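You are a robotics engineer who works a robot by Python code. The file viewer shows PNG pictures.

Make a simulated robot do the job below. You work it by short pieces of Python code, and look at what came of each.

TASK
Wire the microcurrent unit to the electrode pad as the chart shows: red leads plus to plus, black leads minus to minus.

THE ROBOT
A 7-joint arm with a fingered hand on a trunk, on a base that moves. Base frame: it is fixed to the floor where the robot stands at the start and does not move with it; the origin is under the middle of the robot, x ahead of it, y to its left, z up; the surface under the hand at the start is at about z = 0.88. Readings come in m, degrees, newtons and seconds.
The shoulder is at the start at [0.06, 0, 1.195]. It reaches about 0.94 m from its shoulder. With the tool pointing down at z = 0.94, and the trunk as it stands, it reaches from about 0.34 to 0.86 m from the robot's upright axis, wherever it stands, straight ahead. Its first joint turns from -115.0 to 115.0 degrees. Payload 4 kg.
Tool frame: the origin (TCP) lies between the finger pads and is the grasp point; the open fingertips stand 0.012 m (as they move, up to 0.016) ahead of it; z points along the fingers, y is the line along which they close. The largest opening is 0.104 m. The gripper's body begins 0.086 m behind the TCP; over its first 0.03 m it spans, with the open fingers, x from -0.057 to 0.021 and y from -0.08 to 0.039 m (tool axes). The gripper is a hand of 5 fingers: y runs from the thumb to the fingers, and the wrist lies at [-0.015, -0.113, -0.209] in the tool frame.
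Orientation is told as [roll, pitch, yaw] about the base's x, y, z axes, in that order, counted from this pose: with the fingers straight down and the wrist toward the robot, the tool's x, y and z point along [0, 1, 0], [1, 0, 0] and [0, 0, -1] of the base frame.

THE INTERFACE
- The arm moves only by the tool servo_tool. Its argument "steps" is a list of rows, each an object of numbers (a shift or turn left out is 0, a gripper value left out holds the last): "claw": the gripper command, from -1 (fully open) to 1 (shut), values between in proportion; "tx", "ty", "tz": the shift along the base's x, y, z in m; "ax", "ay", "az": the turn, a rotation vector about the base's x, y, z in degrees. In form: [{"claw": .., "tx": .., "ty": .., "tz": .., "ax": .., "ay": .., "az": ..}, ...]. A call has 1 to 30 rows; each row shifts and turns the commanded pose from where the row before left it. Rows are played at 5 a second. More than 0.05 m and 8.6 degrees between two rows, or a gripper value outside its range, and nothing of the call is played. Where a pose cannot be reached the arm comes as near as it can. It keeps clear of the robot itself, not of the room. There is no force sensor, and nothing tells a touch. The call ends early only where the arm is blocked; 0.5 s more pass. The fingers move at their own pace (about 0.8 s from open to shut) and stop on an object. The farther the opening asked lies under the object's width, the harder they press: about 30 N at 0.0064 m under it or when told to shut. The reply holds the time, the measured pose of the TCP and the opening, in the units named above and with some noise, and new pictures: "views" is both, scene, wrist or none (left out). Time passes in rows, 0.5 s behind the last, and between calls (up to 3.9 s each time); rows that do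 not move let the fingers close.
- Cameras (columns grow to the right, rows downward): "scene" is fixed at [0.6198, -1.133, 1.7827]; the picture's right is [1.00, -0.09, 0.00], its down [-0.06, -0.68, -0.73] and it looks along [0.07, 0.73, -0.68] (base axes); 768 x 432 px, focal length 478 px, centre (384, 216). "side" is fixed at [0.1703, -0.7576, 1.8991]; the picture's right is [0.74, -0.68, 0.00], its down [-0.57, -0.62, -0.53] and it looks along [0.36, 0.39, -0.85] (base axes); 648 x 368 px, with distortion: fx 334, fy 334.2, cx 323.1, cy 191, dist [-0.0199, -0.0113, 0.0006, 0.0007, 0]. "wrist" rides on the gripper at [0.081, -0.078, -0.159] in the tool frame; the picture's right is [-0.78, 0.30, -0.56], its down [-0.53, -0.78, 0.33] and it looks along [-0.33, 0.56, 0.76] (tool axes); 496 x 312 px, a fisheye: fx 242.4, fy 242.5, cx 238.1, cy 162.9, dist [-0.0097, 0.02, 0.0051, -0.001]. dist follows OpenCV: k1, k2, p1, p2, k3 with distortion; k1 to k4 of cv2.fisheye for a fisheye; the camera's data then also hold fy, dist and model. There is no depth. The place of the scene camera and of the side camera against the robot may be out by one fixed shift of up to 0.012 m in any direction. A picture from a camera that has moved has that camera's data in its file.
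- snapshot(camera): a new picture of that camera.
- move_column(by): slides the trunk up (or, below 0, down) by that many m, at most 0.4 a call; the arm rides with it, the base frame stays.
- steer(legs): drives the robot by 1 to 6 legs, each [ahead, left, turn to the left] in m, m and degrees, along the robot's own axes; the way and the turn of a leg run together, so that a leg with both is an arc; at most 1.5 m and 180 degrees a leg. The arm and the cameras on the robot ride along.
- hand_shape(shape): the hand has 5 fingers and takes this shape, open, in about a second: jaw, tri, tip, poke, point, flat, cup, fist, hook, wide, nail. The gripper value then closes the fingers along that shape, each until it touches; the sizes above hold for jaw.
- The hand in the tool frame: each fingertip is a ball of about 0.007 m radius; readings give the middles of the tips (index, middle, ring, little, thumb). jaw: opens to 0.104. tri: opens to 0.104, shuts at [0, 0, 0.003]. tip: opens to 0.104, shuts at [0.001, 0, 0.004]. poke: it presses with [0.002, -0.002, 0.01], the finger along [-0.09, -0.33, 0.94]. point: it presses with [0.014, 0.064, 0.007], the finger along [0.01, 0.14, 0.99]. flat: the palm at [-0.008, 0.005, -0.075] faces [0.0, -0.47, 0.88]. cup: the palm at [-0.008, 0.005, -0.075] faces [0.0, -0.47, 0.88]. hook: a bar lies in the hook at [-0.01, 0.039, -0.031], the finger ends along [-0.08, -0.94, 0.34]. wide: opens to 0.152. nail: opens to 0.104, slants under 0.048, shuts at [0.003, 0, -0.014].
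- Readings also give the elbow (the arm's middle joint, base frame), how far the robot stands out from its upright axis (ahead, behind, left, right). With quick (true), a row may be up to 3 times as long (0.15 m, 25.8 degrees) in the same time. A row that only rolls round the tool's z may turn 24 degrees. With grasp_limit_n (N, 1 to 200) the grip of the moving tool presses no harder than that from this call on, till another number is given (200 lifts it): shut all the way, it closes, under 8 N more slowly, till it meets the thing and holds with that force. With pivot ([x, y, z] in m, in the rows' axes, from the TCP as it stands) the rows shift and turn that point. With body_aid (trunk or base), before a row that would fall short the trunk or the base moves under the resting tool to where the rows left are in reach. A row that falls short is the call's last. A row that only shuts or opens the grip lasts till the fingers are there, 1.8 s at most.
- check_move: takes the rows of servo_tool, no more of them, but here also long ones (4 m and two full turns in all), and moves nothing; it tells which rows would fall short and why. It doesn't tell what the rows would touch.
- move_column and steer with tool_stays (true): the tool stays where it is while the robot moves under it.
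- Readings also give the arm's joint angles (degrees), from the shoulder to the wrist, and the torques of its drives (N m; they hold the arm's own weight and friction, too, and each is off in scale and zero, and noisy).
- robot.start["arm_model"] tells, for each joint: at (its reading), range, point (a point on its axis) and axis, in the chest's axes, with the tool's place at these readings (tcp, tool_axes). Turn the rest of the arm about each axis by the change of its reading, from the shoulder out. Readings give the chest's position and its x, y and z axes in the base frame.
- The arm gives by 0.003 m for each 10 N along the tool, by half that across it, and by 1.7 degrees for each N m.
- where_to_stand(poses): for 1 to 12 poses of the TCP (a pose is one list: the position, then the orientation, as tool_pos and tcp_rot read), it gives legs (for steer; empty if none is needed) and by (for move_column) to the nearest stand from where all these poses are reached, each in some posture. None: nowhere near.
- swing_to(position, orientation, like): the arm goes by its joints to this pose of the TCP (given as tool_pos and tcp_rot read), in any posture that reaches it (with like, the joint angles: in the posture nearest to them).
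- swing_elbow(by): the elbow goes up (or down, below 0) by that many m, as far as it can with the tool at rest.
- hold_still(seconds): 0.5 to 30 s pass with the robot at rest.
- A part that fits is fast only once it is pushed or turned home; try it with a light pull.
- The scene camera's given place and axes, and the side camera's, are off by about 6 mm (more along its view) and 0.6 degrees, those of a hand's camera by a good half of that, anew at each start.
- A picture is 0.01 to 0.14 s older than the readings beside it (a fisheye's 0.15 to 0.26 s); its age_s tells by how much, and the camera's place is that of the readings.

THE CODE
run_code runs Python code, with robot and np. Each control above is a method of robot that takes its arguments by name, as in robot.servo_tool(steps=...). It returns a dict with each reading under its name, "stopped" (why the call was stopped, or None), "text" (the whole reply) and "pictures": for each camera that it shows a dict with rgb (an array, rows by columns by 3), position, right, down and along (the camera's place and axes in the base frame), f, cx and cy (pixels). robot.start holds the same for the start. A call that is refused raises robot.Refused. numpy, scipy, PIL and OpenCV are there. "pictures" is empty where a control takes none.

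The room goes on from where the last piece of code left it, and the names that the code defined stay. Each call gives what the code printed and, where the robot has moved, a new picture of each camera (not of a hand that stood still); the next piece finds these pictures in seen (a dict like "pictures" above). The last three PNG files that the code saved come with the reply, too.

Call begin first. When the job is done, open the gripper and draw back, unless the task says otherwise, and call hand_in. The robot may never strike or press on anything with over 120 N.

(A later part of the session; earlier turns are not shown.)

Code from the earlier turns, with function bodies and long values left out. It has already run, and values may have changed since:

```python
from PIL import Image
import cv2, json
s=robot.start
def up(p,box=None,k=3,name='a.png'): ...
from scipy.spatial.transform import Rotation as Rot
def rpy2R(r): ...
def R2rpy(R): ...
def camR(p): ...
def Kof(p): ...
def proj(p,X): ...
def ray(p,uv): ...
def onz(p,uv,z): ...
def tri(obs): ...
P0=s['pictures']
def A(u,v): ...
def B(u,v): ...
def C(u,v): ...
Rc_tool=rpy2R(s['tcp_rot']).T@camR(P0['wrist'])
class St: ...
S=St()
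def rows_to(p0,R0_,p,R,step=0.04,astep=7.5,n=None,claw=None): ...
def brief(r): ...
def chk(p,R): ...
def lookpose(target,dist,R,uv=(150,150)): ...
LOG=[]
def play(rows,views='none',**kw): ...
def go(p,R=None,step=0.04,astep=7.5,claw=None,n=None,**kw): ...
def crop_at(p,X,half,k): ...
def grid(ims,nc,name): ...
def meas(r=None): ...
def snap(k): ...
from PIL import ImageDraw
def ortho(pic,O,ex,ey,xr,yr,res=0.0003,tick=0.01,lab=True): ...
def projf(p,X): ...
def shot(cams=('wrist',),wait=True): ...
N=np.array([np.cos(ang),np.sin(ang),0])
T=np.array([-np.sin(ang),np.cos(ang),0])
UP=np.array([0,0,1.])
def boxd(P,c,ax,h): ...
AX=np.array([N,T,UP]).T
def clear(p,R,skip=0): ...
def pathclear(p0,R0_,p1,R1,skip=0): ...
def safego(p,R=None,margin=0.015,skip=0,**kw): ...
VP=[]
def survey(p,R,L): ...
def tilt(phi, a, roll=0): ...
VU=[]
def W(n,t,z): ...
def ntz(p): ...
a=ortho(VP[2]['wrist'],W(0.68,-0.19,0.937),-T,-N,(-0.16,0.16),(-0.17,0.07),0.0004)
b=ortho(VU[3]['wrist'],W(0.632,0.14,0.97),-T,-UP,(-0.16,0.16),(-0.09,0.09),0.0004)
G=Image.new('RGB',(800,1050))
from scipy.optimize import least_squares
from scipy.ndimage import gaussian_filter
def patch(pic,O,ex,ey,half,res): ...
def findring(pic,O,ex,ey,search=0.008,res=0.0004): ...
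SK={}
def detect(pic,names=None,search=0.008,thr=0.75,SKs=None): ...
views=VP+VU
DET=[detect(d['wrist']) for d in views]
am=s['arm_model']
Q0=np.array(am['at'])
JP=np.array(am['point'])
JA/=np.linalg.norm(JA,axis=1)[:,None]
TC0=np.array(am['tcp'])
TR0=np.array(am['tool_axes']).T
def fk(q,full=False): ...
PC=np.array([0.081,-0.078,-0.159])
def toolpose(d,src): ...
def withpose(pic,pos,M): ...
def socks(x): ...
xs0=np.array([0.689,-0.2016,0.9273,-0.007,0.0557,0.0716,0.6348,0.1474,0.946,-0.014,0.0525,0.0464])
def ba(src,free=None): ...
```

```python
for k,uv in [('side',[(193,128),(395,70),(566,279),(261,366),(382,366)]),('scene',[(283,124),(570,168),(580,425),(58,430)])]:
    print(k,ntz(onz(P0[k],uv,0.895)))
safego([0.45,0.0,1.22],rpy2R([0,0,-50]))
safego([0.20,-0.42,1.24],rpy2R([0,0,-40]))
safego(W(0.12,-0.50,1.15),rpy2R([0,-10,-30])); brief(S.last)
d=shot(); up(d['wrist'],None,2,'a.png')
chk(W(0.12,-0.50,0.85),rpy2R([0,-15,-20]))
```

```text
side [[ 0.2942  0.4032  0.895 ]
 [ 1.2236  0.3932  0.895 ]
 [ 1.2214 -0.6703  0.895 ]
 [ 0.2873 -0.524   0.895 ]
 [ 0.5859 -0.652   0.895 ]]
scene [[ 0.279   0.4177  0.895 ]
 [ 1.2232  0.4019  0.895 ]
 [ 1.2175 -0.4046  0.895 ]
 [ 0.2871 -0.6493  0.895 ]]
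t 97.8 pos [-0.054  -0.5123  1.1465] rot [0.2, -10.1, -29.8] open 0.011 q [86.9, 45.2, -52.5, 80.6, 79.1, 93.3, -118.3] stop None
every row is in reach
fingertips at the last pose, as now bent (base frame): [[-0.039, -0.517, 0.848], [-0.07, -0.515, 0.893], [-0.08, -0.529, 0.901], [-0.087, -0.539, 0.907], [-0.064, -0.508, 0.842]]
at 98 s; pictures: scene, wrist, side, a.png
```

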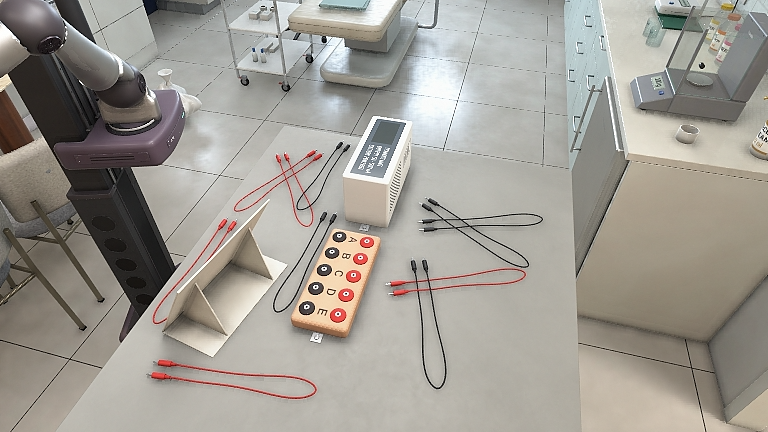

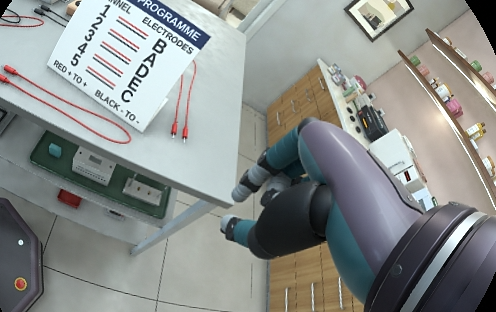

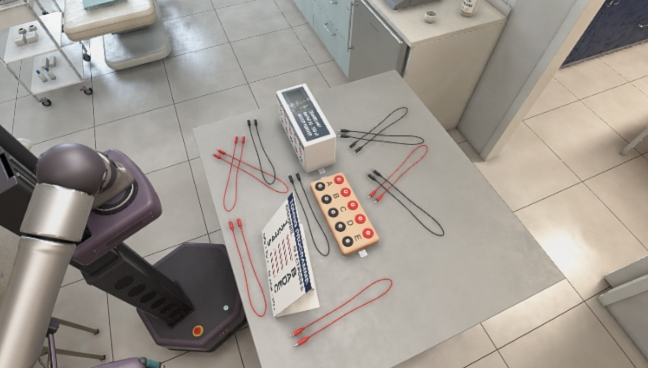

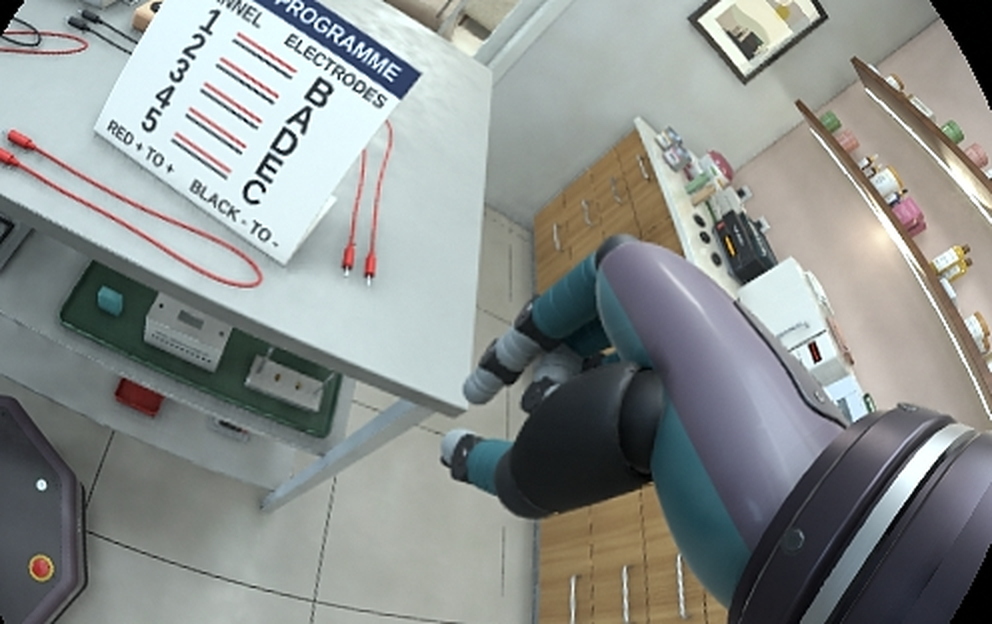

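```python
safego([0.20,-0.42,1.24],rpy2R([0,0,-40]))
safego([0.45,0.0,1.22],rpy2R([0,0,-50]))
_tp=toolpose
def toolpose(d,src='avg'):
    if src!='avg': return _tp(d,src)
    a=[_tp(d,k) for k in ('read','cam','fk')]
    return np.mean([x[0] for x in a],0),Rot.from_matrix([x[1] for x in a]).mean().as_matrix()
o=ba('avg'); o=ba('avg',(0.0005,0.001)); e=o.x[18:].reshape(-1,6); print(np.sqrt((e**2).mean(0))*[1000,1000,1000,57.3,57.3,57.3])
J=o.jac; print(np.sqrt(np.diag(np.linalg.inv(J.T@J)))[:18]*1000)
XS=o.x[:12].copy(); SK=socks(XS); PCc=PC+o.x[12:15]; RCc=Rc_tool@Rot.from_rotvec(o.x[15:18]).as_matrix()
def wcam(d):
    p,R=toolpose(d); return withpose(d['wrist'],p+R@PCc,R@RCc)
im=ortho(P0['scene'],W(0,0,0.90),-T,-N,(-0.42,0.68),(-1.2,-0.25),0.001,tick=0.05); im.save('a.png')
```

```text
avg rms px 0.252 cost 303 [ 0.6883 -0.201   0.9219  0.0045  0.0564  0.0725  0.635   0.149   0.9441  0.0064  0.0527  0.0464] [-1.7 -0.5  1.1] [ 0.18 -0.52 -0.56]
avg rms px 0.040 cost 14 [ 0.6883 -0.201   0.9222 -0.0008  0.0562  0.0723  0.6349  0.149   0.9444 -0.0002  0.0524  0.0462] [-0.9 -0.5  2. ] [ 0.08 -0.37 -0.28]
[0.2051 0.2638 0.3159 0.0134 0.0104 0.0145]
[0.3215 0.3052 1.0291 1.6162 0.2258 0.2945 0.6027 0.3961 0.7336 2.1305 0.2797 0.2602 0.4699 0.6644 1.2209 0.9769 1.2022 1.5162]
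at 106 s; pictures: scene, wrist, side, a.png
```

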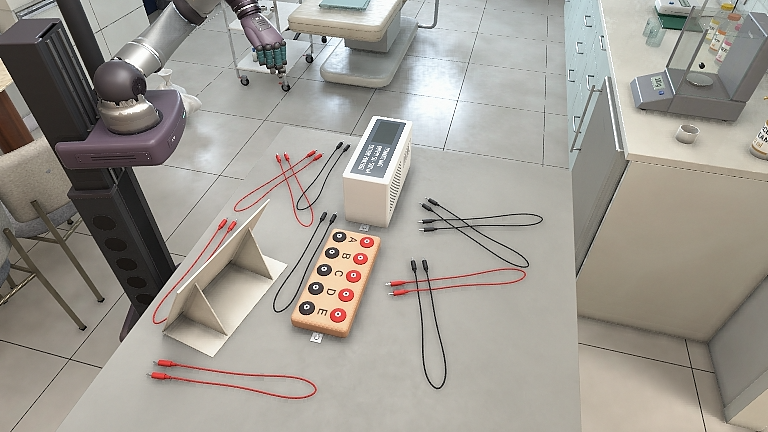

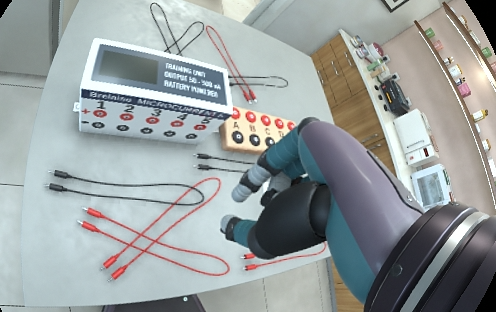

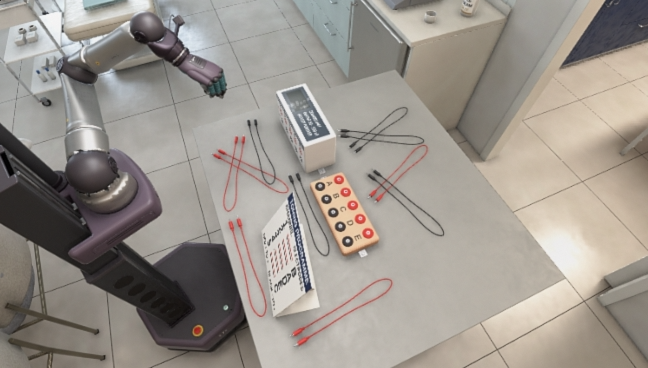

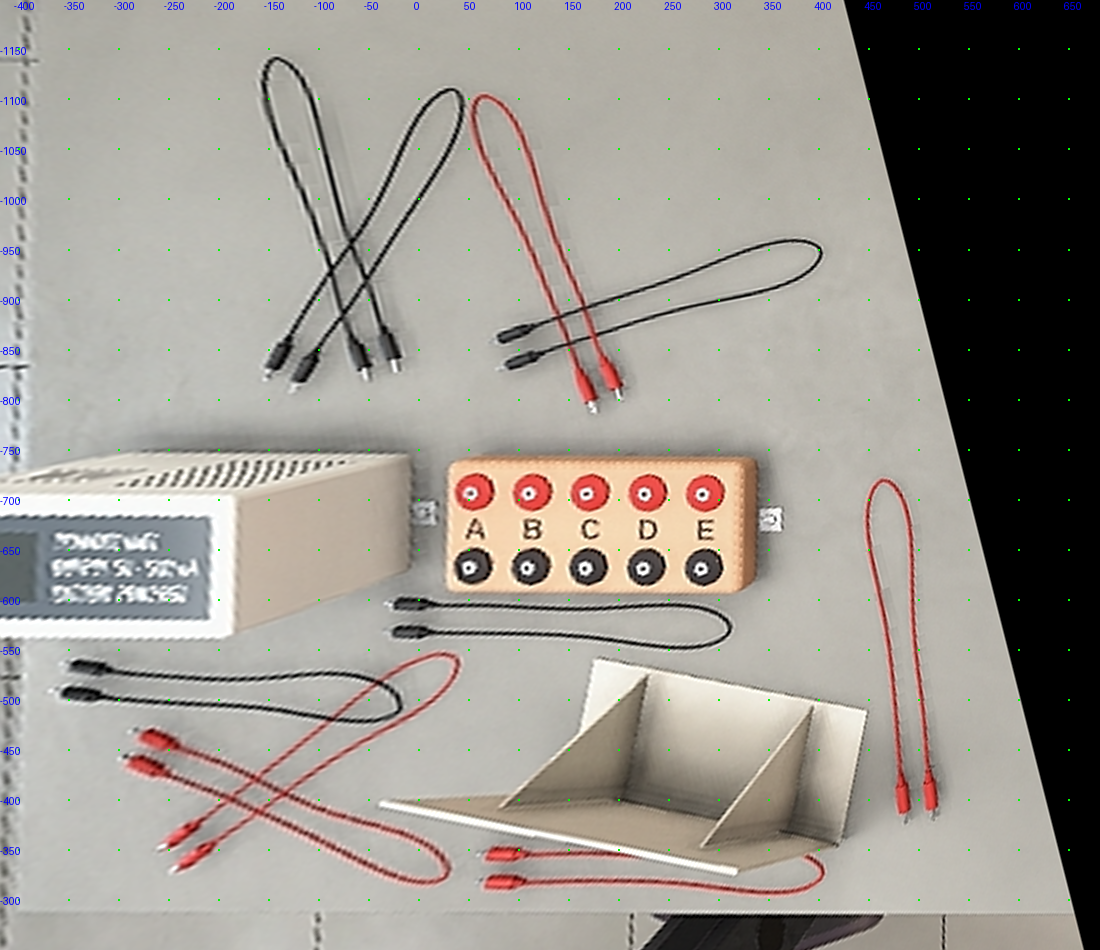

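```python
A0=-19.3
def tl(phi,a,roll=0): return tilt(phi+A0,a,roll)
def hd(phi): return N*np.cos(np.radians(phi))+T*np.sin(np.radians(phi))
PV=[]
survey(W(0.51,0.27,1.0),tl(85,25),PV)
survey(W(0.51,0.29,0.95),tl(85,35),PV)
survey(W(0.47,0.31,0.95),tl(50,25),PV)
survey(W(0.51,0.28,0.96),tl(115,30),PV)
grid([ortho(wcam(d),W(0.52,0.325,0.898),-T,-N,(-0.045,0.045),(-0.04,0.04),0.00018) for d in PV],2,'a.png')
```

```text
[-2.8 -2.4 -1.4] [-1.2 -1.8 -0.3] [-0.04 -0.09 -0.3 ] [ 0.   -0.14 -0.25] [-64.4, 89.9, -86.5, 117.3, 131.3, 65.8, -29.9] [0.0021, 0.0028, 1.2]
[-0.3 -3.8 -1.1] [ 0.1 -5.   0.5] [-0.01  0.22 -0.2 ] [-0.1   0.3  -0.27] [-62.2, 94.1, -76.3, 116.2, 149.4, 66.8, -34.1] [0.0013, 0.0023, 1.2013]
[-0.  -2.5  0.6] [ 0.5 -2.   0.7] [-0.12 -0.19 -0.2 ] [-0.11 -0.34 -0.16] [-79.7, 76.4, -68.8, 112.7, 83.4, 21.7, 39.8] [0.0025, 0.0026, 1.1954]
[ 0.1 -2.7 -2. ] [ 0.2 -1.1 -0.1] [-0.12  0.19 -0.4 ] [-0.12  0.14 -0.28] [-47.6, 85.8, -78.0, 107.1, 135.1, 87.0, -60.8] [0.001, 0.0023, 1.1846]
at 115 s; pictures: scene, wrist, side, a.png
```

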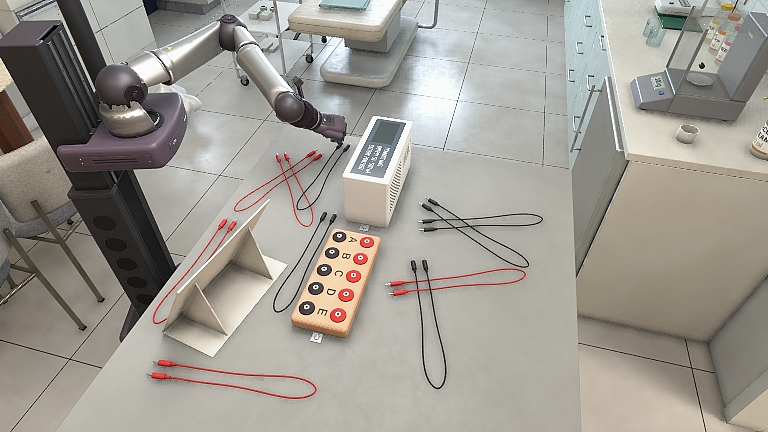

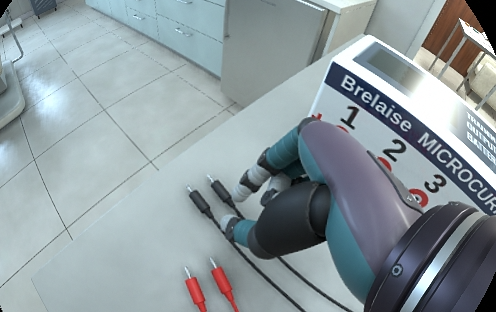

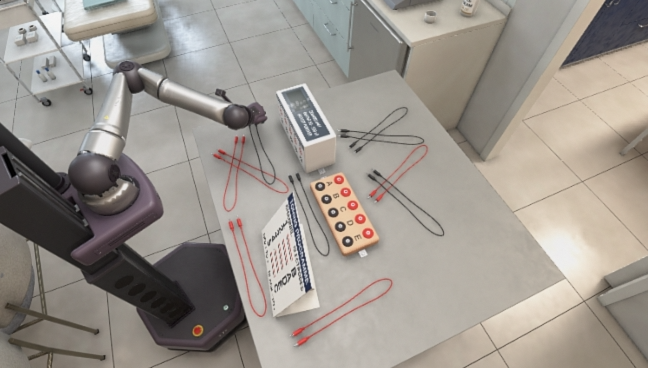

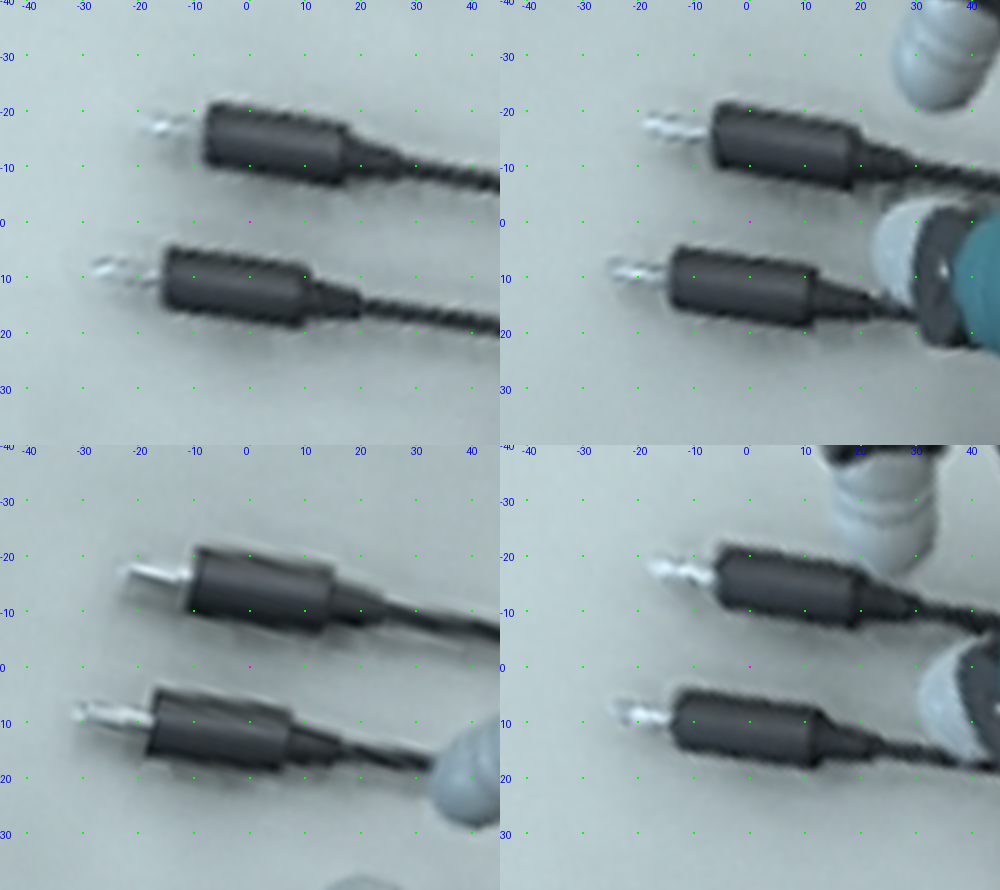

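```python
from scipy.ndimage import map_coordinates
from scipy.spatial import ConvexHull
PL=dict(h=0.012,r=0.0055,pin=0.013,rl=0.010)
def basis(d):
    a=np.cross(d,[0.13,0.21,0.97]); 
    if np.linalg.norm(a)<0.2: a=np.cross(d,[1,0,0])
    a/=np.linalg.norm(a); return a,np.cross(d,a)
def contour(pic,C,d,h=None,r=None):
    # returns (s,angle-vector) samples on the body's outline with outward image normals
    h=h or PL['h']; r=r or PL['r']; a,b=basis(d); v=pic['position']-C; vp=v-d*(v@d); vp/=np.linalg.norm(vp); w=np.cross(d,vp)
    out=[]
    for sg in (1,-1):
        for f in np.linspace(-0.85,0.85,12): out.append((f,sg*w,d,sg*w,'s'))
    for e in (1,-1):
        facing=np.sign((pic['position']-(C+e*h*d))@d*e)
        for th in np.radians(np.linspace(-65,65,9)):
            u=-facing*np.cos(th)*vp+np.sin(th)*w
            if e==-1 and abs(np.sin(th))<0.7: continue
            if e==1 and abs(np.sin(th))<0.25: continue
            out.append((e,u,np.cross(d,u),e*d,'f' if e==1 else 'b'))
    f=np.array([o[0] for o in out],float); U=np.array([o[1] for o in out]); X=C+f[:,None]*h*d+U*r
    uv=projf(pic,X); tg=projf(pic,X+1e-4*np.array([o[2] for o in out]))-uv; nr=np.c_[tg[:,1],-tg[:,0]]; nr/=np.linalg.norm(nr,axis=1)[:,None]
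    nr*=np.sign(((uv-projf(pic,C))*nr).sum(1))[:,None]
    return f,U,uv,nr,X,np.array([o[4] for o in out])
def chan(pic,col):
    a=pic['rgb'].astype(float)
    return a[...,1] if col=='k' else a[...,1]-0.35*a[...,0]
def edges(img,uv,nr,rng):
    ts=np.arange(-rng-0.5,rng+0.51,0.125); P=uv[:,None,:]+ts[None,:,None]*nr[:,None,:]
    pr=map_coordinates(img,[P[...,1],P[...,0]],order=3,mode='nearest'); g=pr[:,8:]-pr[:,:-8]; tt=ts[4:-4]
    j=(g*np.exp(-0.5*(tt/(1.5*rng))**2)).argmax(1); return tt[j],g[np.arange(len(j)),j]
def fitplug(pics,x0,model,col='k',prior=None,masks=None,rngs=(4,2.5,1.5,1.2),gmin=14,dims=False):
    x=np.array(x0,float); imgs=[chan(p,col) for p in pics]
    for rng in rngs:
        m=model(x); data=[]
        for i,(pic,img) in enumerate(zip(pics,imgs)):
            f,U,uv,nr,X,kind=contour(pic,*m); t,g=edges(img,uv,nr,rng); ok=g>gmin
            if masks is not None and masks[i] is not None: ok&=masks[i](uv)
            data.append((pic,f[ok],U[ok],uv[ok]+t[ok,None]*nr[ok],nr[ok],np.where(kind[ok]=='s',1,1.5)))
        def res(x):
            mm=model(x); C,d=mm[:2]; h,r=mm[2:] if len(mm)>2 else (PL['h'],PL['r']); o=[]
            for pic,f,U,e,nr,wt in data:
                if len(f): U2=U-np.outer(U@d,d); o.append(((projf(pic,C+f[:,None]*h*d+U2*r)-e)*nr).sum(1)*wt/0.3)
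            if prior: o.append(prior(x))
            return np.concatenate(o)
        o=least_squares(res,x,loss='soft_l1',x_scale='jac'); x=o.x
    n=sum(len(q[1]) for q in data)
    return x,n,0.3*float(np.sqrt(np.mean(o.fun[:n]**2))),data
cams=[wcam(d) for d in PV]
for n0,t0 in [(0.5335,0.320),(0.5085,0.327)]:
    m=lambda x:(W(*x[:3]),hd(x[3])*np.cos(x[4])+UP*np.sin(x[4]),x[5],x[6])
    x,n,e,_=fitplug(cams,[n0,t0,0.900,83,0,0.012,0.0055],m); print(x,n,e)
    for c in cams:
        y,n,e,_=fitplug([c],x[[0,1,3]],lambda y:(W(y[0],y[1],x[2]),hd(y[2]),x[5],x[6])); print('   ',y,n,round(e,2))
```

```text
[ 0.5388  0.3212  0.8866 82.0632  0.0851  0.0127  0.0058] 144 0.4288386667366433
    [ 0.5382  0.3217 80.5493] 36 0.17
    [ 0.5387  0.3209 79.7403] 36 0.17
    [ 0.5396  0.3216 81.2457] 36 0.2
    [ 0.5387  0.321  80.3528] 36 0.23
[ 0.5121  0.3291  0.8864 81.823   0.0072  0.0128  0.0059] 144 0.4379279020610998
    [ 0.5114  0.3293 81.9496] 36 0.14
    [ 0.512   0.3288 81.776 ] 36 0.16
    [ 0.5131  0.3293 82.2811] 36 0.22
    [ 0.512   0.329  81.7264] 36 0.27
at 115 s; pictures: none, as the robot has not moved
```

```python
ZT=0.880; ZP=0.886; PL.update(h=0.0126,r=0.0058)
def flat(y): return W(y[0],y[1],ZP),hd(y[2])
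def findplug(pic,n,t,phi,col,search=0.014,dphi=20,z=None):
    # coarse template search in a top view, then an outline fit
    z=ZP if z is None else z; res=0.0006; best=None
    for ph in np.arange(phi-dphi,phi+dphi+1,5):
        d=hd(ph); l=np.cross(UP,d); a,xs,uv=patch(pic,W(n,t,z),d,l,search+0.024,res)
        g=a[...,1] if col=='k' else a[...,1]-0.7*a[...,0]
        k=int(0.024/res); X,Y=np.meshgrid(np.arange(-k,k+1)*res,np.arange(-int(0.012/res),int(0.012/res)+1)*res)
        tm=1-(((abs(X)<0.0128)&(abs(Y)<0.006))|((X<0)&(X>-0.023)&(abs(Y)<0.003))).astype(np.float32)
        e=k-int(0.012/res); m=cv2.matchTemplate(g[e:-e].astype(np.float32).copy(),gaussian_filter(tm,1.2),cv2.TM_CCOEFF_NORMED)
        j,i=np.unravel_index(m.argmax(),m.shape)
        if best is None or m.max()>best[0]: best=(m.max(),W(n,t,z)+d*(xs[0]+(i+k)*res)+l*(xs[0]+(j+k)*res),ph)
    c=ntz(best[1])
    try: y,nn,e,_=fitplug([pic],[c[0],c[1],best[2]],lambda y:(W(y[0],y[1],z),hd(y[2])),col,rngs=(2,1.5,1.2),prior=lambda y:np.array([(y[0]-c[0])/0.003,(y[1]-c[1])/0.003,(y[2]-best[2])/6]))
    except Exception as ex: y,nn,e=np.array([c[0],c[1],best[2]]),0,9
    return y,round(float(best[0]),2),nn,round(e,2)
G0={'K1a':(.535,.325,83,'k'),'K1b':(.508,.335,83,'k'),'R1a':(.462,.257,70,'r'),'R1b':(.436,.268,70,'r'),'R2a':(.366,.232,128,'r'),'R2b':(.345,.219,128,'r'),
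'R3a':(.347,-.085,90,'r'),'R3b':(.319,-.085,90,'r'),'K2a':(.597,.008,90,'k'),'K2b':(.569,.006,90,'k'),'R4a':(.404,-.482,183,'r'),'R4b':(.405,-.51,183,'r'),
'K3a':(.845,.137,150,'k'),'K3b':(.832,.112,150,'k'),'K4a':(.845,.057,195,'k'),'K4b':(.852,.026,195,'k'),'R5a':(.816,-.167,200,'r'),'R5b':(.826,-.193,200,'r'),'K5a':(.866,-.096,105,'k'),'K5b':(.84,-.102,105,'k')}
SCP={}
for k,g in G0.items():
    c=ntz(onz(P0['scene'],projf(P0['scene'],W(g[0],g[1],0.9)),0.9)[0])
    SCP[k]=findplug(P0['scene'],g[0],g[1],g[2],g[3],search=0.006,dphi=10,z=0.9)
allw=[wcam(d) for d in VP+VU+PV]
WP={}
for k,g in G0.items():
    L=[]
    for c in allw:
        X=W(g[0],g[1],ZP); u,v=proj(c,X)[0]; dist=np.linalg.norm(X-c['position'])
        if 20<u<215 and 20<v<295 and dist<0.5 and (c['position']-X)[2]/dist>0.55:
            y,sc,nn,e=findplug(c,g[0]+0.003,g[1]-0.003,g[2],g[3],search=0.012,dphi=10)
            if sc>0.8 and e<0.4: L.append(y)
    if L: WP[k]=np.median(L,0)
    print(k,SCP[k],len(L),WP.get(k),np.std(L,0) if L else '')
```

```text
K1a (array([ 0.5327,  0.3313, 80.4488]), 0.83, 36, 0.21) 4 [ 0.5389  0.3217 80.4603] [0.0006 0.0004 0.4635]
K1b (array([ 0.5063,  0.3393, 80.795 ]), 0.84, 36, 0.13) 4 [ 0.5122  0.3293 81.8924] [0.0006 0.0002 0.2851]
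R1a (array([ 0.4609,  0.2625, 69.2088]), 0.87, 36, 0.18) 2 [ 0.4661  0.2513 68.6848] [0.0007 0.0003 0.0974]
R1b (array([ 0.4346,  0.274 , 67.6774]), 0.86, 36, 0.23) 1 [ 0.4405  0.2618 67.0753] [0. 0. 0.]
R2a (array([  0.367 ,   0.2376, 125.9273]), 0.89, 36, 0.33) 0 None 
R2b (array([  0.3449,   0.2243, 125.9069]), 0.87, 36, 0.38) 0 None 
R3a (array([ 0.3464, -0.0834, 88.6138]), 0.9, 36, 0.1) 0 None 
R3b (array([ 0.3183, -0.0821, 89.0399]), 0.91, 36, 0.15) 0 None 
K2a (array([ 0.5962,  0.0091, 88.2419]), 0.84, 36, 0.16) 3 [ 0.6027  0.0016 87.8314] [0.0007 0.0005 0.1787]
K2b (array([ 0.5683,  0.0103, 88.4978]), 0.84, 36, 0.14) 4 [ 0.5744  0.0026 88.3308] [0.0007 0.0004 0.303 ]
R4a (array([  0.4029,  -0.4827, 186.1906]), 0.94, 36, 0.15) 0 None 
R4b (array([  0.4063,  -0.5103, 185.8193]), 0.94, 36, 0.16) 0 None 
K3a (array([  0.8444,   0.1412, 150.5382]), 0.85, 36, 0.13) 0 None 
K3b (array([  0.8313,   0.1154, 147.4077]), 0.83, 36, 0.16) 0 None 
K4a (array([  0.8436,   0.0606, 203.0694]), 0.82, 36, 0.32) 0 None 
K4b (array([  0.8535,   0.0308, 202.2809]), 0.83, 36, 0.17) 0 None 
R5a (array([  0.8112,  -0.1665, 204.356 ]), 0.93, 36, 0.3) 5 [  0.8203  -0.1712 204.9852] [0.0004 0.0001 0.3692]
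R5b (array([  0.8238,  -0.1912, 205.3137]), 0.93, 36, 0.45) 5 [  0.8329  -0.1962 203.4701] [0.0004 0.0002 0.4162]
K5a (array([  0.8667,  -0.0935, 110.7981]), 0.86, 36, 0.19) 0 None 
K5b (array([  0.8401,  -0.1016, 109.9285]), 0.86, 36, 0.22) 2 [  0.8497  -0.1053 112.6619] [0.0002 0.0003 0.0425]
at 115 s; pictures: none, as the robot has not moved
```

```python
def calib(pic,X,uv,wt=None):
    X=np.array(X); uv=np.array(uv)
    def mk(x): return withpose(pic,pic['position']+x[:3],Rot.from_rotvec(x[3:]).as_matrix()@camR(pic))
    o=least_squares(lambda x:np.r_[((projf(mk(x),X)-uv)/0.25).ravel(),x[:3]/0.009,x[3:]/0.009],np.zeros(6),loss='soft_l1',x_scale=0.01)
    print(o.x[:3]*1000,np.degrees(o.x[3:]),np.abs(o.fun[:-6]*0.25).mean(),np.abs(o.fun[:-6]*0.25).max()); return mk(o.x)
X=[W(WP[k][0],WP[k][1],ZP) for k in WP]; uv=[projf(P0['scene'],W(SCP[k][0][0],SCP[k][0][1],0.9))[0] for k in WP]
CS=calib(P0['scene'],X,uv)
o=detect(CS,[k for k in SK if k[0].isalpha()],search=0.006,thr=0.5); print({k:round(v[1],2) for k,v in o.items()})
X+=[SK[k] for k in o]; uv+=[o[k][0] for k in o]
CS=calib(P0['scene'],X,uv)
PLG={}
for k in G0:
    y=SCP[k][0]; c=ntz(onz(CS,projf(P0['scene'],W(y[0],y[1],0.9)),ZP)[0]); PLG[k]=np.array([c[0],c[1],y[2]])
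X=[SK['A+'],SK['A-'],SK['E+'],SK['E-'],W(*PLG['K1b'][:2],ZP),W(*PLG['R1a'][:2],ZP)]; uv=[B(596,437),B(519,464),B(713,651),B(631,685),B(236,211),B(214,279)]
CD=calib(P0['side'],X,uv); X=[];uv=[]
for k in G0:
    y,sc,nn,e=findplug(CD,*PLG[k],G0[k][3],search=0.008,dphi=5)
    if sc>0.7: X.append(W(*PLG[k][:2],ZP)); uv.append(projf(CD,W(y[0],y[1],ZP))[0])
o=detect(CD,[k for k in SK if k[0].isalpha()],search=0.006,thr=0.5); X+=[SK[k] for k in o]; uv+=[o[k][0] for k in o]
print(len(X)); CD=calib(P0['side'],X,uv)
def fixcam(pic,k):
    c=dict(CS if k=='scene' else CD); c['rgb']=pic['rgb']; return c
for n,a,b in [('chart top L',(417,298),(411,489)),('chart top R',(145,577),(470,890)),('chart bot R',(101,697),(335,987)),('base back R',(248,770),(518,945)),('unit c1',(641,226),(462,304)),('c2',(728,47),(346,87)),('c3',(776,251),(583,262))]:
    X,e=tri([(CS,A(*a)),(CD,B(*b))]); print(n,ntz(X),e)
print(ntz(onz(CS,[A(472,494),A(248,770)],ZT+0.003)),ntz(onz(CD,[B(288,641)],ZT)))
print({k:v.round(3).tolist() for k,v in PLG.items()})
```

```text
[ 2.5109 -7.2433  8.5241] [-0.7588 -0.4548  0.3314] 0.07719486630694423 0.22375713421314458
{'A+': 0.88, 'A-': 0.9, 'B+': 0.91, 'B-': 0.9, 'C+': 0.9, 'C-': 0.9, 'D+': 0.9, 'D-': 0.91, 'E+': 0.9, 'E-': 0.92}
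[-1.2151 -9.1526  7.5376] [-0.6767 -0.6992  0.3379] 0.061370937996692396 0.22855781103055506
[-0.4866 -9.5732  1.0134] [-0.3781  0.1119  0.0613] 0.10198227786674963 0.33300831028395805
30
[ -5.9165 -14.4307  -3.2367] [-0.1354 -0.1771  0.0402] 0.06807349249514469 0.46872047413677365
chart top L [ 0.5306 -0.1798  1.0921] [[-0.2, 0.5], [-0.1, -0.4]]
chart top R [ 0.4673 -0.4499  1.0765] [[-2.2, 2.4], [-0.0, -2.4]]
chart bot R [ 0.3614 -0.4297  0.8795] [[0.2, -0.0], [-0.1, 0.1]]
base back R [ 0.4952 -0.4557  0.8821] [[0.5, -0.3], [-0.1, 0.4]]
unit c1 [0.6396 0.0038 1.0405] [[-0.0, 0.3], [-0.1, -0.2]]
c2 [0.6356 0.2882 1.0412] [[0.1, 0.2], [-0.1, -0.1]]
c3 [0.7534 0.0122 1.0327] [[0.1, 0.1], [-0.1, -0.0]]
[[ 0.5466 -0.1823  0.883 ]
 [ 0.4951 -0.457   0.883 ]] [[ 0.415 -0.151  0.88 ]]
{'K1a': [0.538, 0.322, 80.449], 'K1b': [0.512, 0.329, 80.795], 'R1a': [0.467, 0.251, 69.209], 'R1b': [0.441, 0.262, 67.677], 'R2a': [0.373, 0.224, 125.927], 'R2b': [0.351, 0.21, 125.907], 'R3a': [0.353, -0.097, 88.614], 'R3b': [0.325, -0.096, 89.04], 'K2a': [0.603, 0.001, 88.242], 'K2b': [0.575, 0.002, 88.498], 'R4a': [0.41, -0.497, 186.191], 'R4b': [0.413, -0.525, 185.819], 'K3a': [0.853, 0.139, 150.538], 'K3b': [0.839, 0.113, 147.408], 'K4a': [0.852, 0.058, 203.069], 'K4b': [0.862, 0.028, 202.281], 'R5a': [0.82, -0.172, 204.356], 'R5b': [0.833, -0.196, 205.314], 'K5a': [0.876, -0.097, 110.798], 'K5b': [0.849, -0.106, 109.928]}
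at 115 s; pictures: none, as the robot has not moved
```

```python
cbl=W(0.415,-0.155,0.88); cbr=W(0.3614,-0.430,0.88); ctl=W(0.5306,-0.180,1.092)
ct=(cbl-cbr)/np.linalg.norm(cbl-cbr); cn=np.cross(ct,UP); cu_=ctl-cbl; cu_-=ct*(cu_@ct); Lc=np.linalg.norm(cu_); cu_/=Lc; cbot=(cbl+cbr)/2
OBS={'unit':(W(0.695,0.147,0.961),AX,np.array([0.060,0.143,0.081])),'pad':(W(0.6883,-0.201,0.901),AX,np.array([0.064,0.142,0.0215])),
 'chart':(cbot+cu_*Lc/2,np.array([cu_,ct,np.cross(cu_,ct)]).T,np.array([Lc/2,0.143,0.004])),
 'chartback':(cbot+cn*0.085+UP*0.06,np.array([cn,ct,UP]).T,np.array([0.045,0.10,0.06]))}
TIP=np.array([0.0006,0,0.0037])
def rec(r):
    d=dict(r['pictures']); d.update(r={k:v for k,v in r.items() if k not in('pictures','text')},cp=S.p.copy(),cR=S.R.copy(),claw=S.claw); S.d=d; LOG.append(d); return d
def mv(p,R=None,step=0.03,astep=7,claw=None,n=None,nz=2,views='wrist',**kw):
    if R is None: R=S.R
    rows=rows_to(S.p,S.R,np.array(p,float),R,step,astep,n,claw)+[dict(tx=0.0)]*nz
    return rec(play(rows,views=views,**kw))
S.off=np.zeros(3)
def fine(p,R=None,tol=0.0006,it=3,verbose=True,**kw):
    # bring the measured pose to p,R
    if R is None: R=S.R
    p=np.array(p,float); d=mv(p+S.off,R,**kw)
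    for i in range(it):
        pm,Rm=toolpose(d); e=p-pm
        if verbose: print('  err',(ntz(e)*1000).round(1),Rot.from_matrix(R@Rm.T).as_rotvec(degrees=True).round(1))
        if np.linalg.norm(e)<tol: break
        S.off=np.clip(S.off+e*0.9,-0.007,0.007); d=mv(p+S.off,R)
    return d
def handview(d,name=None,k=4,box=(170,150,290,270)):
    im=Image.fromarray(d['wrist']['rgb']).crop(box); im=im.resize((im.width*k,im.height*k),Image.BICUBIC)
    if name: im.save(name)
    return im
def overlay(im,pic,C,dv,box,k,col=(0,255,0)):
    dr=ImageDraw.Draw(im); uv=contour(pic,C,dv)[2]
    uv=np.r_[uv,projf(pic,[C+dv*(PL['h']+PL['pin']*f) for f in (0.33,0.66,1)])]
    for u,v in (uv-np.array(box[:2])+0.5)*k-0.5: dr.ellipse([u-1,v-1,u+1,v+1],fill=col)
    return im
y=WP['K1a']; a_=42; R=tl(y[2],a_); dv=hd(y[2]); C=W(y[0],y[1],ZP)
safego(C-dv*0.035+UP*0.045,R,claw=0.62)
d=fine(C-dv*0.035+UP*0.035,R)
y,sc,nn,e=findplug(wcam(d),*y,'k',search=0.006,dphi=5); print(y,sc,nn,e)
R=tl(y[2],a_); dv=hd(y[2]); C=W(y[0],y[1],ZP)
G=C-dv*0.002+UP*0.0016-R@TIP; print(clear(G,R))
d=fine(G+UP*0.016,R); print(S.last['opening'],S.last['fingertips']); handview(d,'a.png')
```

```text
err [-0.2  0.1  0.7] [-0.  -0.3 -0. ]
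  err [-0.3  0.1  0.8] [ 0.  -0.3 -0. ]
  err [ 0.6 -0.5 -0.8] [ 0.  -0.3 -0.1]
[ 0.5383  0.3217 80.1893] 0.81 36 0.18
{'table': -0.001, 'unit': 0.049, 'pad': 0.283, 'chart': 0.309, 'chartback': 0.344}
  err [-0.3  1.   0.3] [0.1 0.1 0.1]
  err [ 0.1 -0.5  0.3] [0.1 0.1 0.1]
0.0175 [[0.0012, 0.0163, 0.0042], [-0.0083, -0.0034, -0.0473], [-0.0249, -0.0069, -0.0554], [-0.0372, -0.0078, -0.0616], [0.0008, -0.0174, 0.0028]]
at 122 s; pictures: scene, wrist, side, a.png
```

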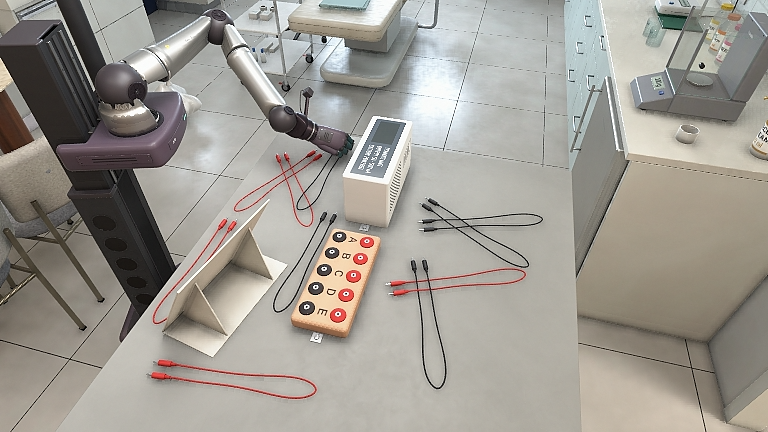

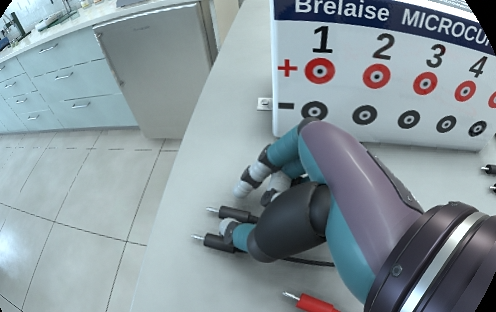

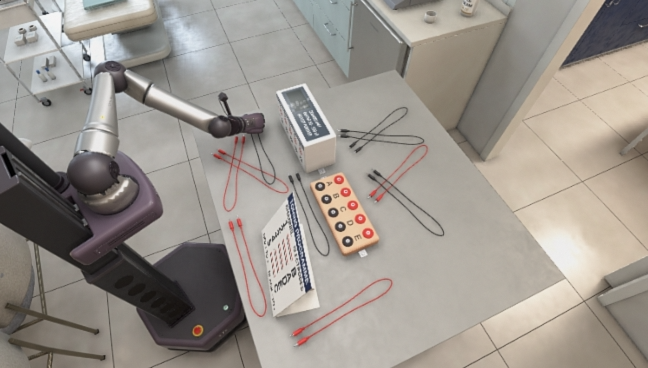

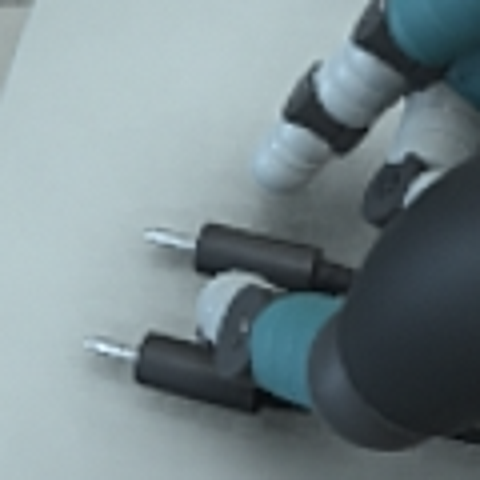

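```python
d=fine(G+R[:,1]*0.002,R,step=0.004,it=1); i1=handview(d); print(S.last['joint torques'],ntz(toolpose(d)[0]-G)*1000,S.last['fingertips'])
d=mv(G+S.off,R); 
d=rec(play([dict(claw=1.0)],views='none',grasp_limit_n=15)); print(S.last['opening'],S.last['fingertips'])
d=mv(S.p); i2=handview(d); print(S.last['opening'],S.last['fingertips'],ntz(toolpose(d)[0]-G)*1000); dG=d
d=mv(S.p+UP*0.03,step=0.006); i3=handview(d); print(S.last['opening'],S.last['fingertips'])
grid([i1,i2,i3],3,'a.png')
```

```text
err [-1.2  1.1 -1.9] [0.1 0.1 0.2]
[0.02, -14.51, -5.05, -0.73, 0.36, -0.51, -0.22] [ 0.4879 -0.6476  0.6394] [[0.0015, 0.0142, 0.0032], [-0.0086, -0.0044, -0.0475], [-0.0249, -0.0069, -0.0554], [-0.0362, -0.008, -0.0617], [0.0015, -0.0152, 0.0027]]
0.0187 [[-0.0004, 0.0167, 0.0037], [-0.0098, -0.0038, -0.047], [-0.0254, -0.0079, -0.0546], [-0.0362, -0.008, -0.0617], [-0.0001, -0.0183, 0.0036]]
0.0213 [[-0.0004, 0.0167, 0.0037], [-0.0098, -0.0038, -0.047], [-0.0254, -0.0079, -0.0546], [-0.0362, -0.008, -0.0617], [0.0007, -0.0176, 0.0028]] [-1.212  0.891  3.148]
0.0214 [[-0.0004, 0.0167, 0.0037], [-0.0098, -0.0038, -0.047], [-0.0254, -0.0079, -0.0546], [-0.0362, -0.008, -0.0617], [0.0007, -0.0176, 0.0028]]
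at 134 s; pictures: scene, wrist, side, a.png
```

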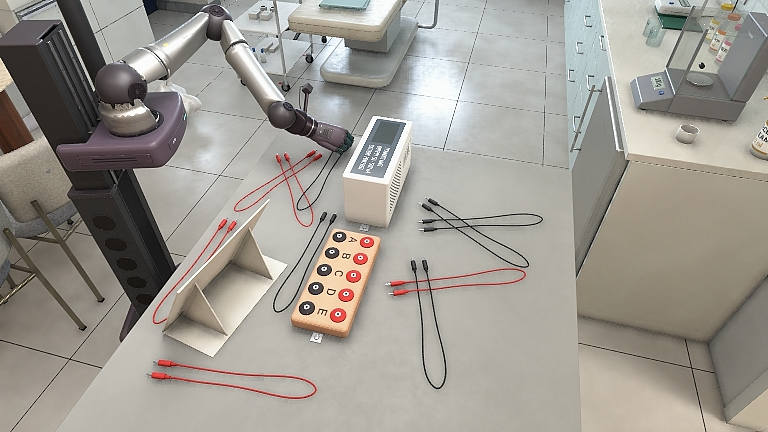

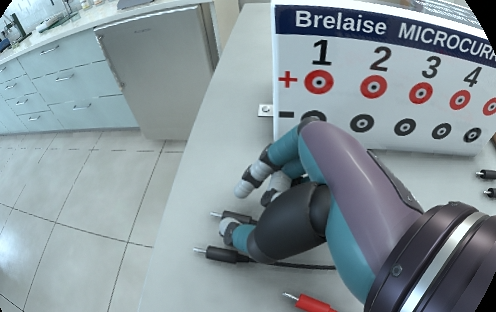

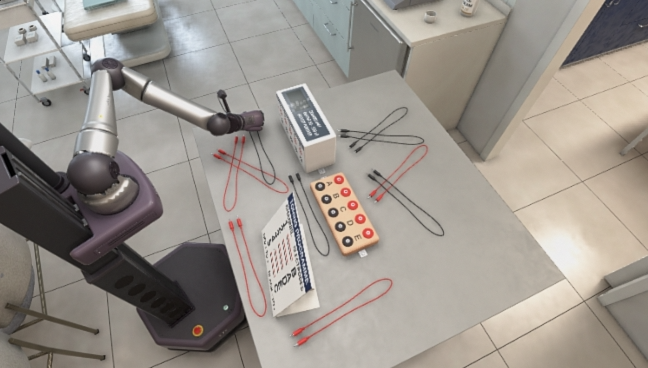

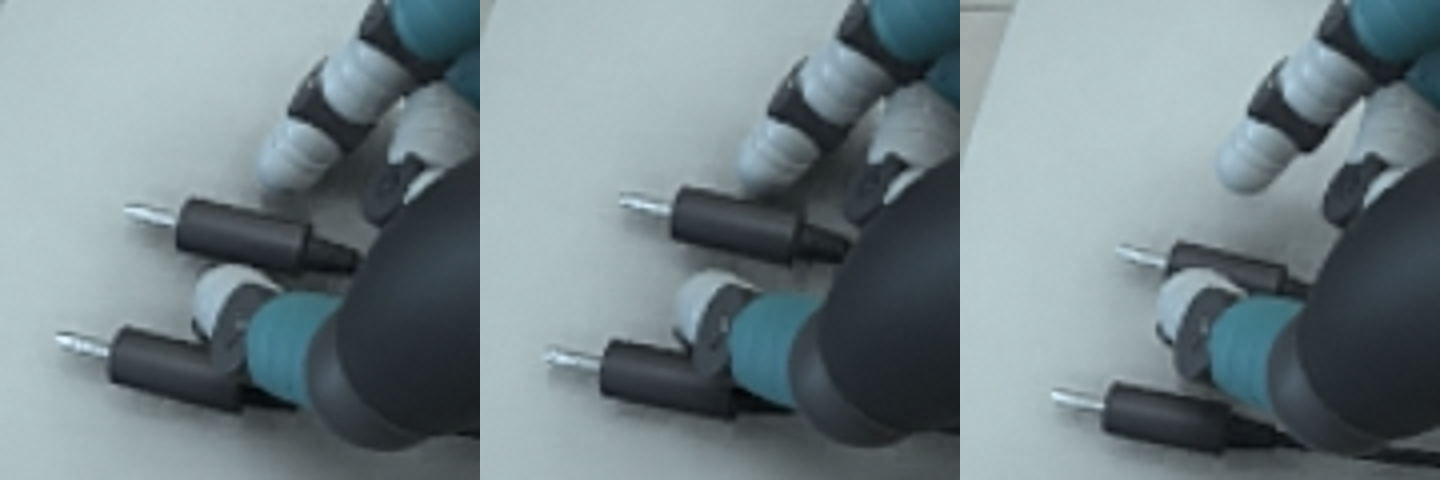

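```python
def ft(): 
    f=S.last['fingertips']; return 'open %.4f idx %s thb %s'%(S.last['opening'],f[0],f[4])
r=play([dict(claw=1.0)]); print(r['text']); 
r=play([dict(claw=1.0)]*5); print(r['time'],ft())
r=play([dict(claw=0.6)]); print(r['time'],ft())
r=play([dict(claw=1.0)]); print(r['time'],ft())
r=play([dict(claw=1.0)]*5); print(r['time'],ft())
r=play([dict(claw=0.6)]); print(r['time'],ft())
r=play([dict(claw=1.0)],grasp_limit_n=200); print(r['time'],ft())
r=play([dict(claw=0.62)]); print(r['time'],ft())
r=play([dict(claw=0.62)]*5); print(r['time'],ft())
```

```text
time: 136.0
tool_pos: [0.6125, 0.1217, 0.9172]
tcp_rot: [41.9, -0.2, -29.2]
opening: 0.0214
shape: tip
fingertips: [[-0.0004, 0.0167, 0.0037], [-0.0098, -0.0038, -0.047], [-0.0254, -0.0079, -0.0546], [-0.0362, -0.008, -0.0617], [0.0007, -0.0176, 0.0028]]
joint angles: [-56.7, 83.3, -62.5, 110.4, 156.9, 54.8, -45.2]
joint torques: [0.32, -17.05, -6.76, -0.36, 0.81, 0.06, -0.07]
elbow: [0.2516, 0.2913, 1.226]
joints allow a turn about the tool's z of: [40.0, -10.0]
trunk travel left (down, up): [-0.768, 0.222]
robot x, y, heading: [0.0017, 0.0011, 0.0]
stands out: [0.645, 0.276, 0.375, 0.276]
chest position: [0.0011, 0.0028, 1.1881]
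chest axes: [[1.0, 0.0, -0.0015], [0.0, 1.0, -0.0016], [0.0015, 0.0016, 1.0]]
137.1 open 0.0214 idx [-0.0004, 0.0167, 0.0037] thb [0.0007, -0.0176, 0.0028]
137.5 open 0.0221 idx [-0.0004, 0.0167, 0.0037] thb [0.0007, -0.0176, 0.0028]
139.2 open 0.0000 idx [0.003, 0.0023, 0.0039] thb [-0.0004, -0.0062, 0.003]
140.7 open 0.0000 idx [0.0012, 0.003, 0.0037] thb [-0.0007, -0.0049, 0.0021]
141.9 open 0.0198 idx [0.0003, 0.0167, 0.0037] thb [0.0005, -0.0179, 0.003]
143.4 open 0.0001 idx [0.0026, 0.0035, 0.0041] thb [-0.0038, -0.0013, 0.0003]
144.7 open 0.0204 idx [0.0002, 0.0166, 0.0042] thb [0.0003, -0.0182, 0.0032]
145.7 open 0.0207 idx [0.0002, 0.0166, 0.0042] thb [0.0003, -0.0182, 0.0032]
at 146 s; pictures: scene, wrist, side
```

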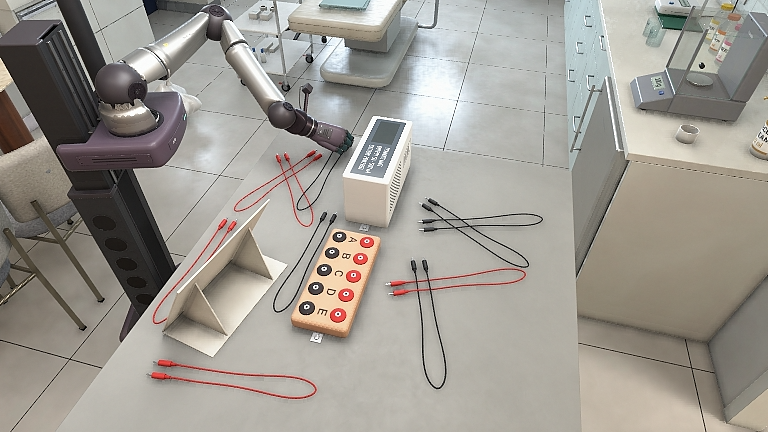

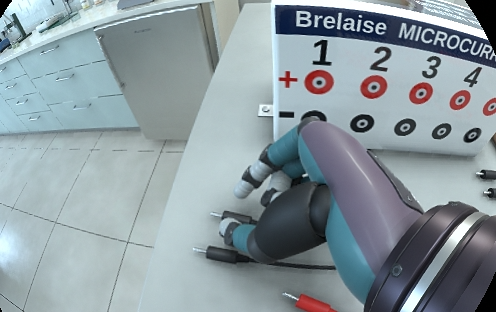

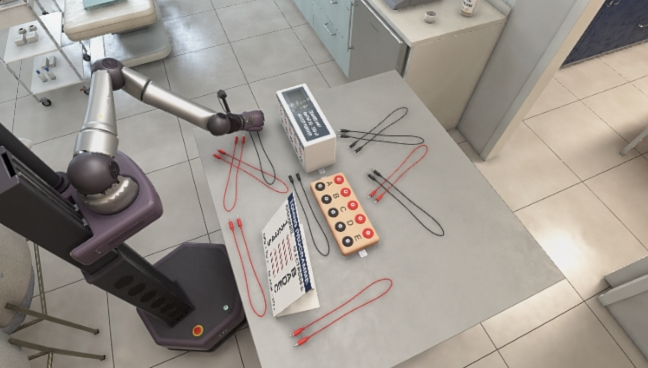

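```python
from matplotlib.path import Path
```

```text
Traceback (most recent call last):
  File "code24", line 2, in <module>
    from matplotlib.path import Path
ModuleNotFoundError: No module named 'matplotlib'
at 146 s; pictures: none, as the robot has not moved
```

```python
HM=np.zeros((312,496),np.uint8)
cv2.fillPoly(HM,[np.array([(228,190),(240,165),(262,143),(300,114),(325,117),(365,143),(420,200),(460,198),(496,210),(496,312),(360,312),(325,255),(270,266),(240,255),(216,238),(218,212),(238,212),(252,215),(258,198),(240,205)],np.int32)],1)
HMd=cv2.dilate(HM,np.ones((13,13),np.uint8))
def free(uv):
    uv=np.atleast_2d(uv); i=np.clip(np.round(uv[:,0]).astype(int),0,495); j=np.clip(np.round(uv[:,1]).astype(int),0,311); return HMd[j,i]==0
def det2(d,search=0.004,thr=0.88):
    c=wcam(d); ks=[k for k in SK if free(proj(c,SK[k]))[0] and np.linalg.norm(SK[k]-c['position'])<0.5]
    return detect(c,ks,search,thr) if ks else {}
safego(S.p+UP*0.06)
XV=[]
def padR(h,a):
    hv=hd(h); a=np.radians(a); x=-np.cos(a)*UP-np.sin(a)*hv; z=-np.sin(a)*UP+np.cos(a)*hv
    return np.array([x,np.cross(z,x),z]).T
survey(W(0.50,0.15,0.97),tl(75,40),XV)
survey(W(0.52,0.10,1.0),tl(30,60),XV)
survey(W(0.55,0.14,0.98),tl(0,42),XV)
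survey(W(0.55,0.05,1.04),tl(0,42),XV)
survey(W(0.62,-0.10,1.08),tl(-20,20),XV)
survey(W(0.70,-0.13,1.08),padR(-10,70),XV)
survey(W(0.72,-0.14,1.04),padR(0,50),XV)
ex=PV+XV+[LOG[-3],LOG[-8]]
views=VP+VU; DET=DET[:len(views)]
for d in PV+XV+[dG]:
    o=det2(d); print(len(o),end=' ')
    if len(o)>=3: views.append(d); DET.append(o)
o=ba('avg',(0.0005,0.001)); e=o.x[18:].reshape(-1,6); print(np.sqrt((e**2).mean(0))*[1000,1000,1000,57.3,57.3,57.3])
J=o.jac; print(np.sqrt(np.diag(np.linalg.inv(J.T@J)))[:18]*1000); oBA=o
```

```text
[-3.9  0.6 -2.6] [-3.2  0.7 -2. ] [-0.06 -0.08  0.2 ] [-0.05 -0.08  0.1 ] [-43.9, 79.6, -68.3, 128.8, 150.2, 76.3, -54.9] [0.0016, 0.0021, 1.1944]
skip would fall short: row 5, 6, 7, 8, 9, 10, 11, 12 (row 5: joint 5 at its end (1 is at the shoulder); short by 0.003 m and 3.0 degrees; another posture of the arm reaches the last pose; with body_aid the
[ 0.1 -2.4 -0.8] [ 1.  -0.9  0.8] [0.1  0.28 0.  ] [ 0.08  0.16 -0.15] [-48.2, 56.8, -43.0, 106.5, 140.9, -30.4, 0.4] [0.0021, 0.0019, 1.1956]
[ 0.3 -1.6 -0.1] [ 1.9 -2.  -0.3] [ 0.13  0.38 -0.1 ] [-0.05  0.16 -0.26] [-45.5, 47.7, -52.7, 116.0, 133.8, -21.7, -4.9] [0.0001, 0.0011, 1.1947]
[ 1.7  0.6 -0.8] [ 2.5  0.4 -0.1] [ 0.05  0.22 -0.1 ] [ 0.01  0.03 -0.07] [4.9, 42.0, -19.3, 82.0, 146.4, -59.1, -45.0] [0.0015, 0.0001, 1.1948]
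[-0.1 -0.9 -2. ] [ 0.8 -0.1 -1.8] [ 0.13 -0.19 -0.  ] [ 0.15 -0.16  0.01] [69.9, 76.3, 80.5, 53.5, 141.9, -67.4, 87.9] [0.0021, -0.0015, 1.1942]
skip too near {'table': 0.149, 'unit': 0.094, 'pad': 0.106, 'chart': 0.013, 'chartback': 0.092}
1 7 10 0 13 11 12 10 8 9 avg rms px 0.046 cost 35 [ 0.6884 -0.201   0.9227 -0.0021  0.0559  0.0719  0.634   0.1489  0.9455 -0.002   0.052   0.0458] [-0.8  0.3  3.2] [ 0.07 -0.37 -0.19]
[0.3575 0.2494 0.3904 0.0156 0.0148 0.0258]
[0.2001 0.2263 0.4465 0.7583 0.0617 0.0871 0.312  0.2058 0.4344 0.8532 0.0668 0.0802 0.2537 0.2361 0.3734 0.6496 0.5652 0.6199]
at 163 s; pictures: scene, wrist, side
```

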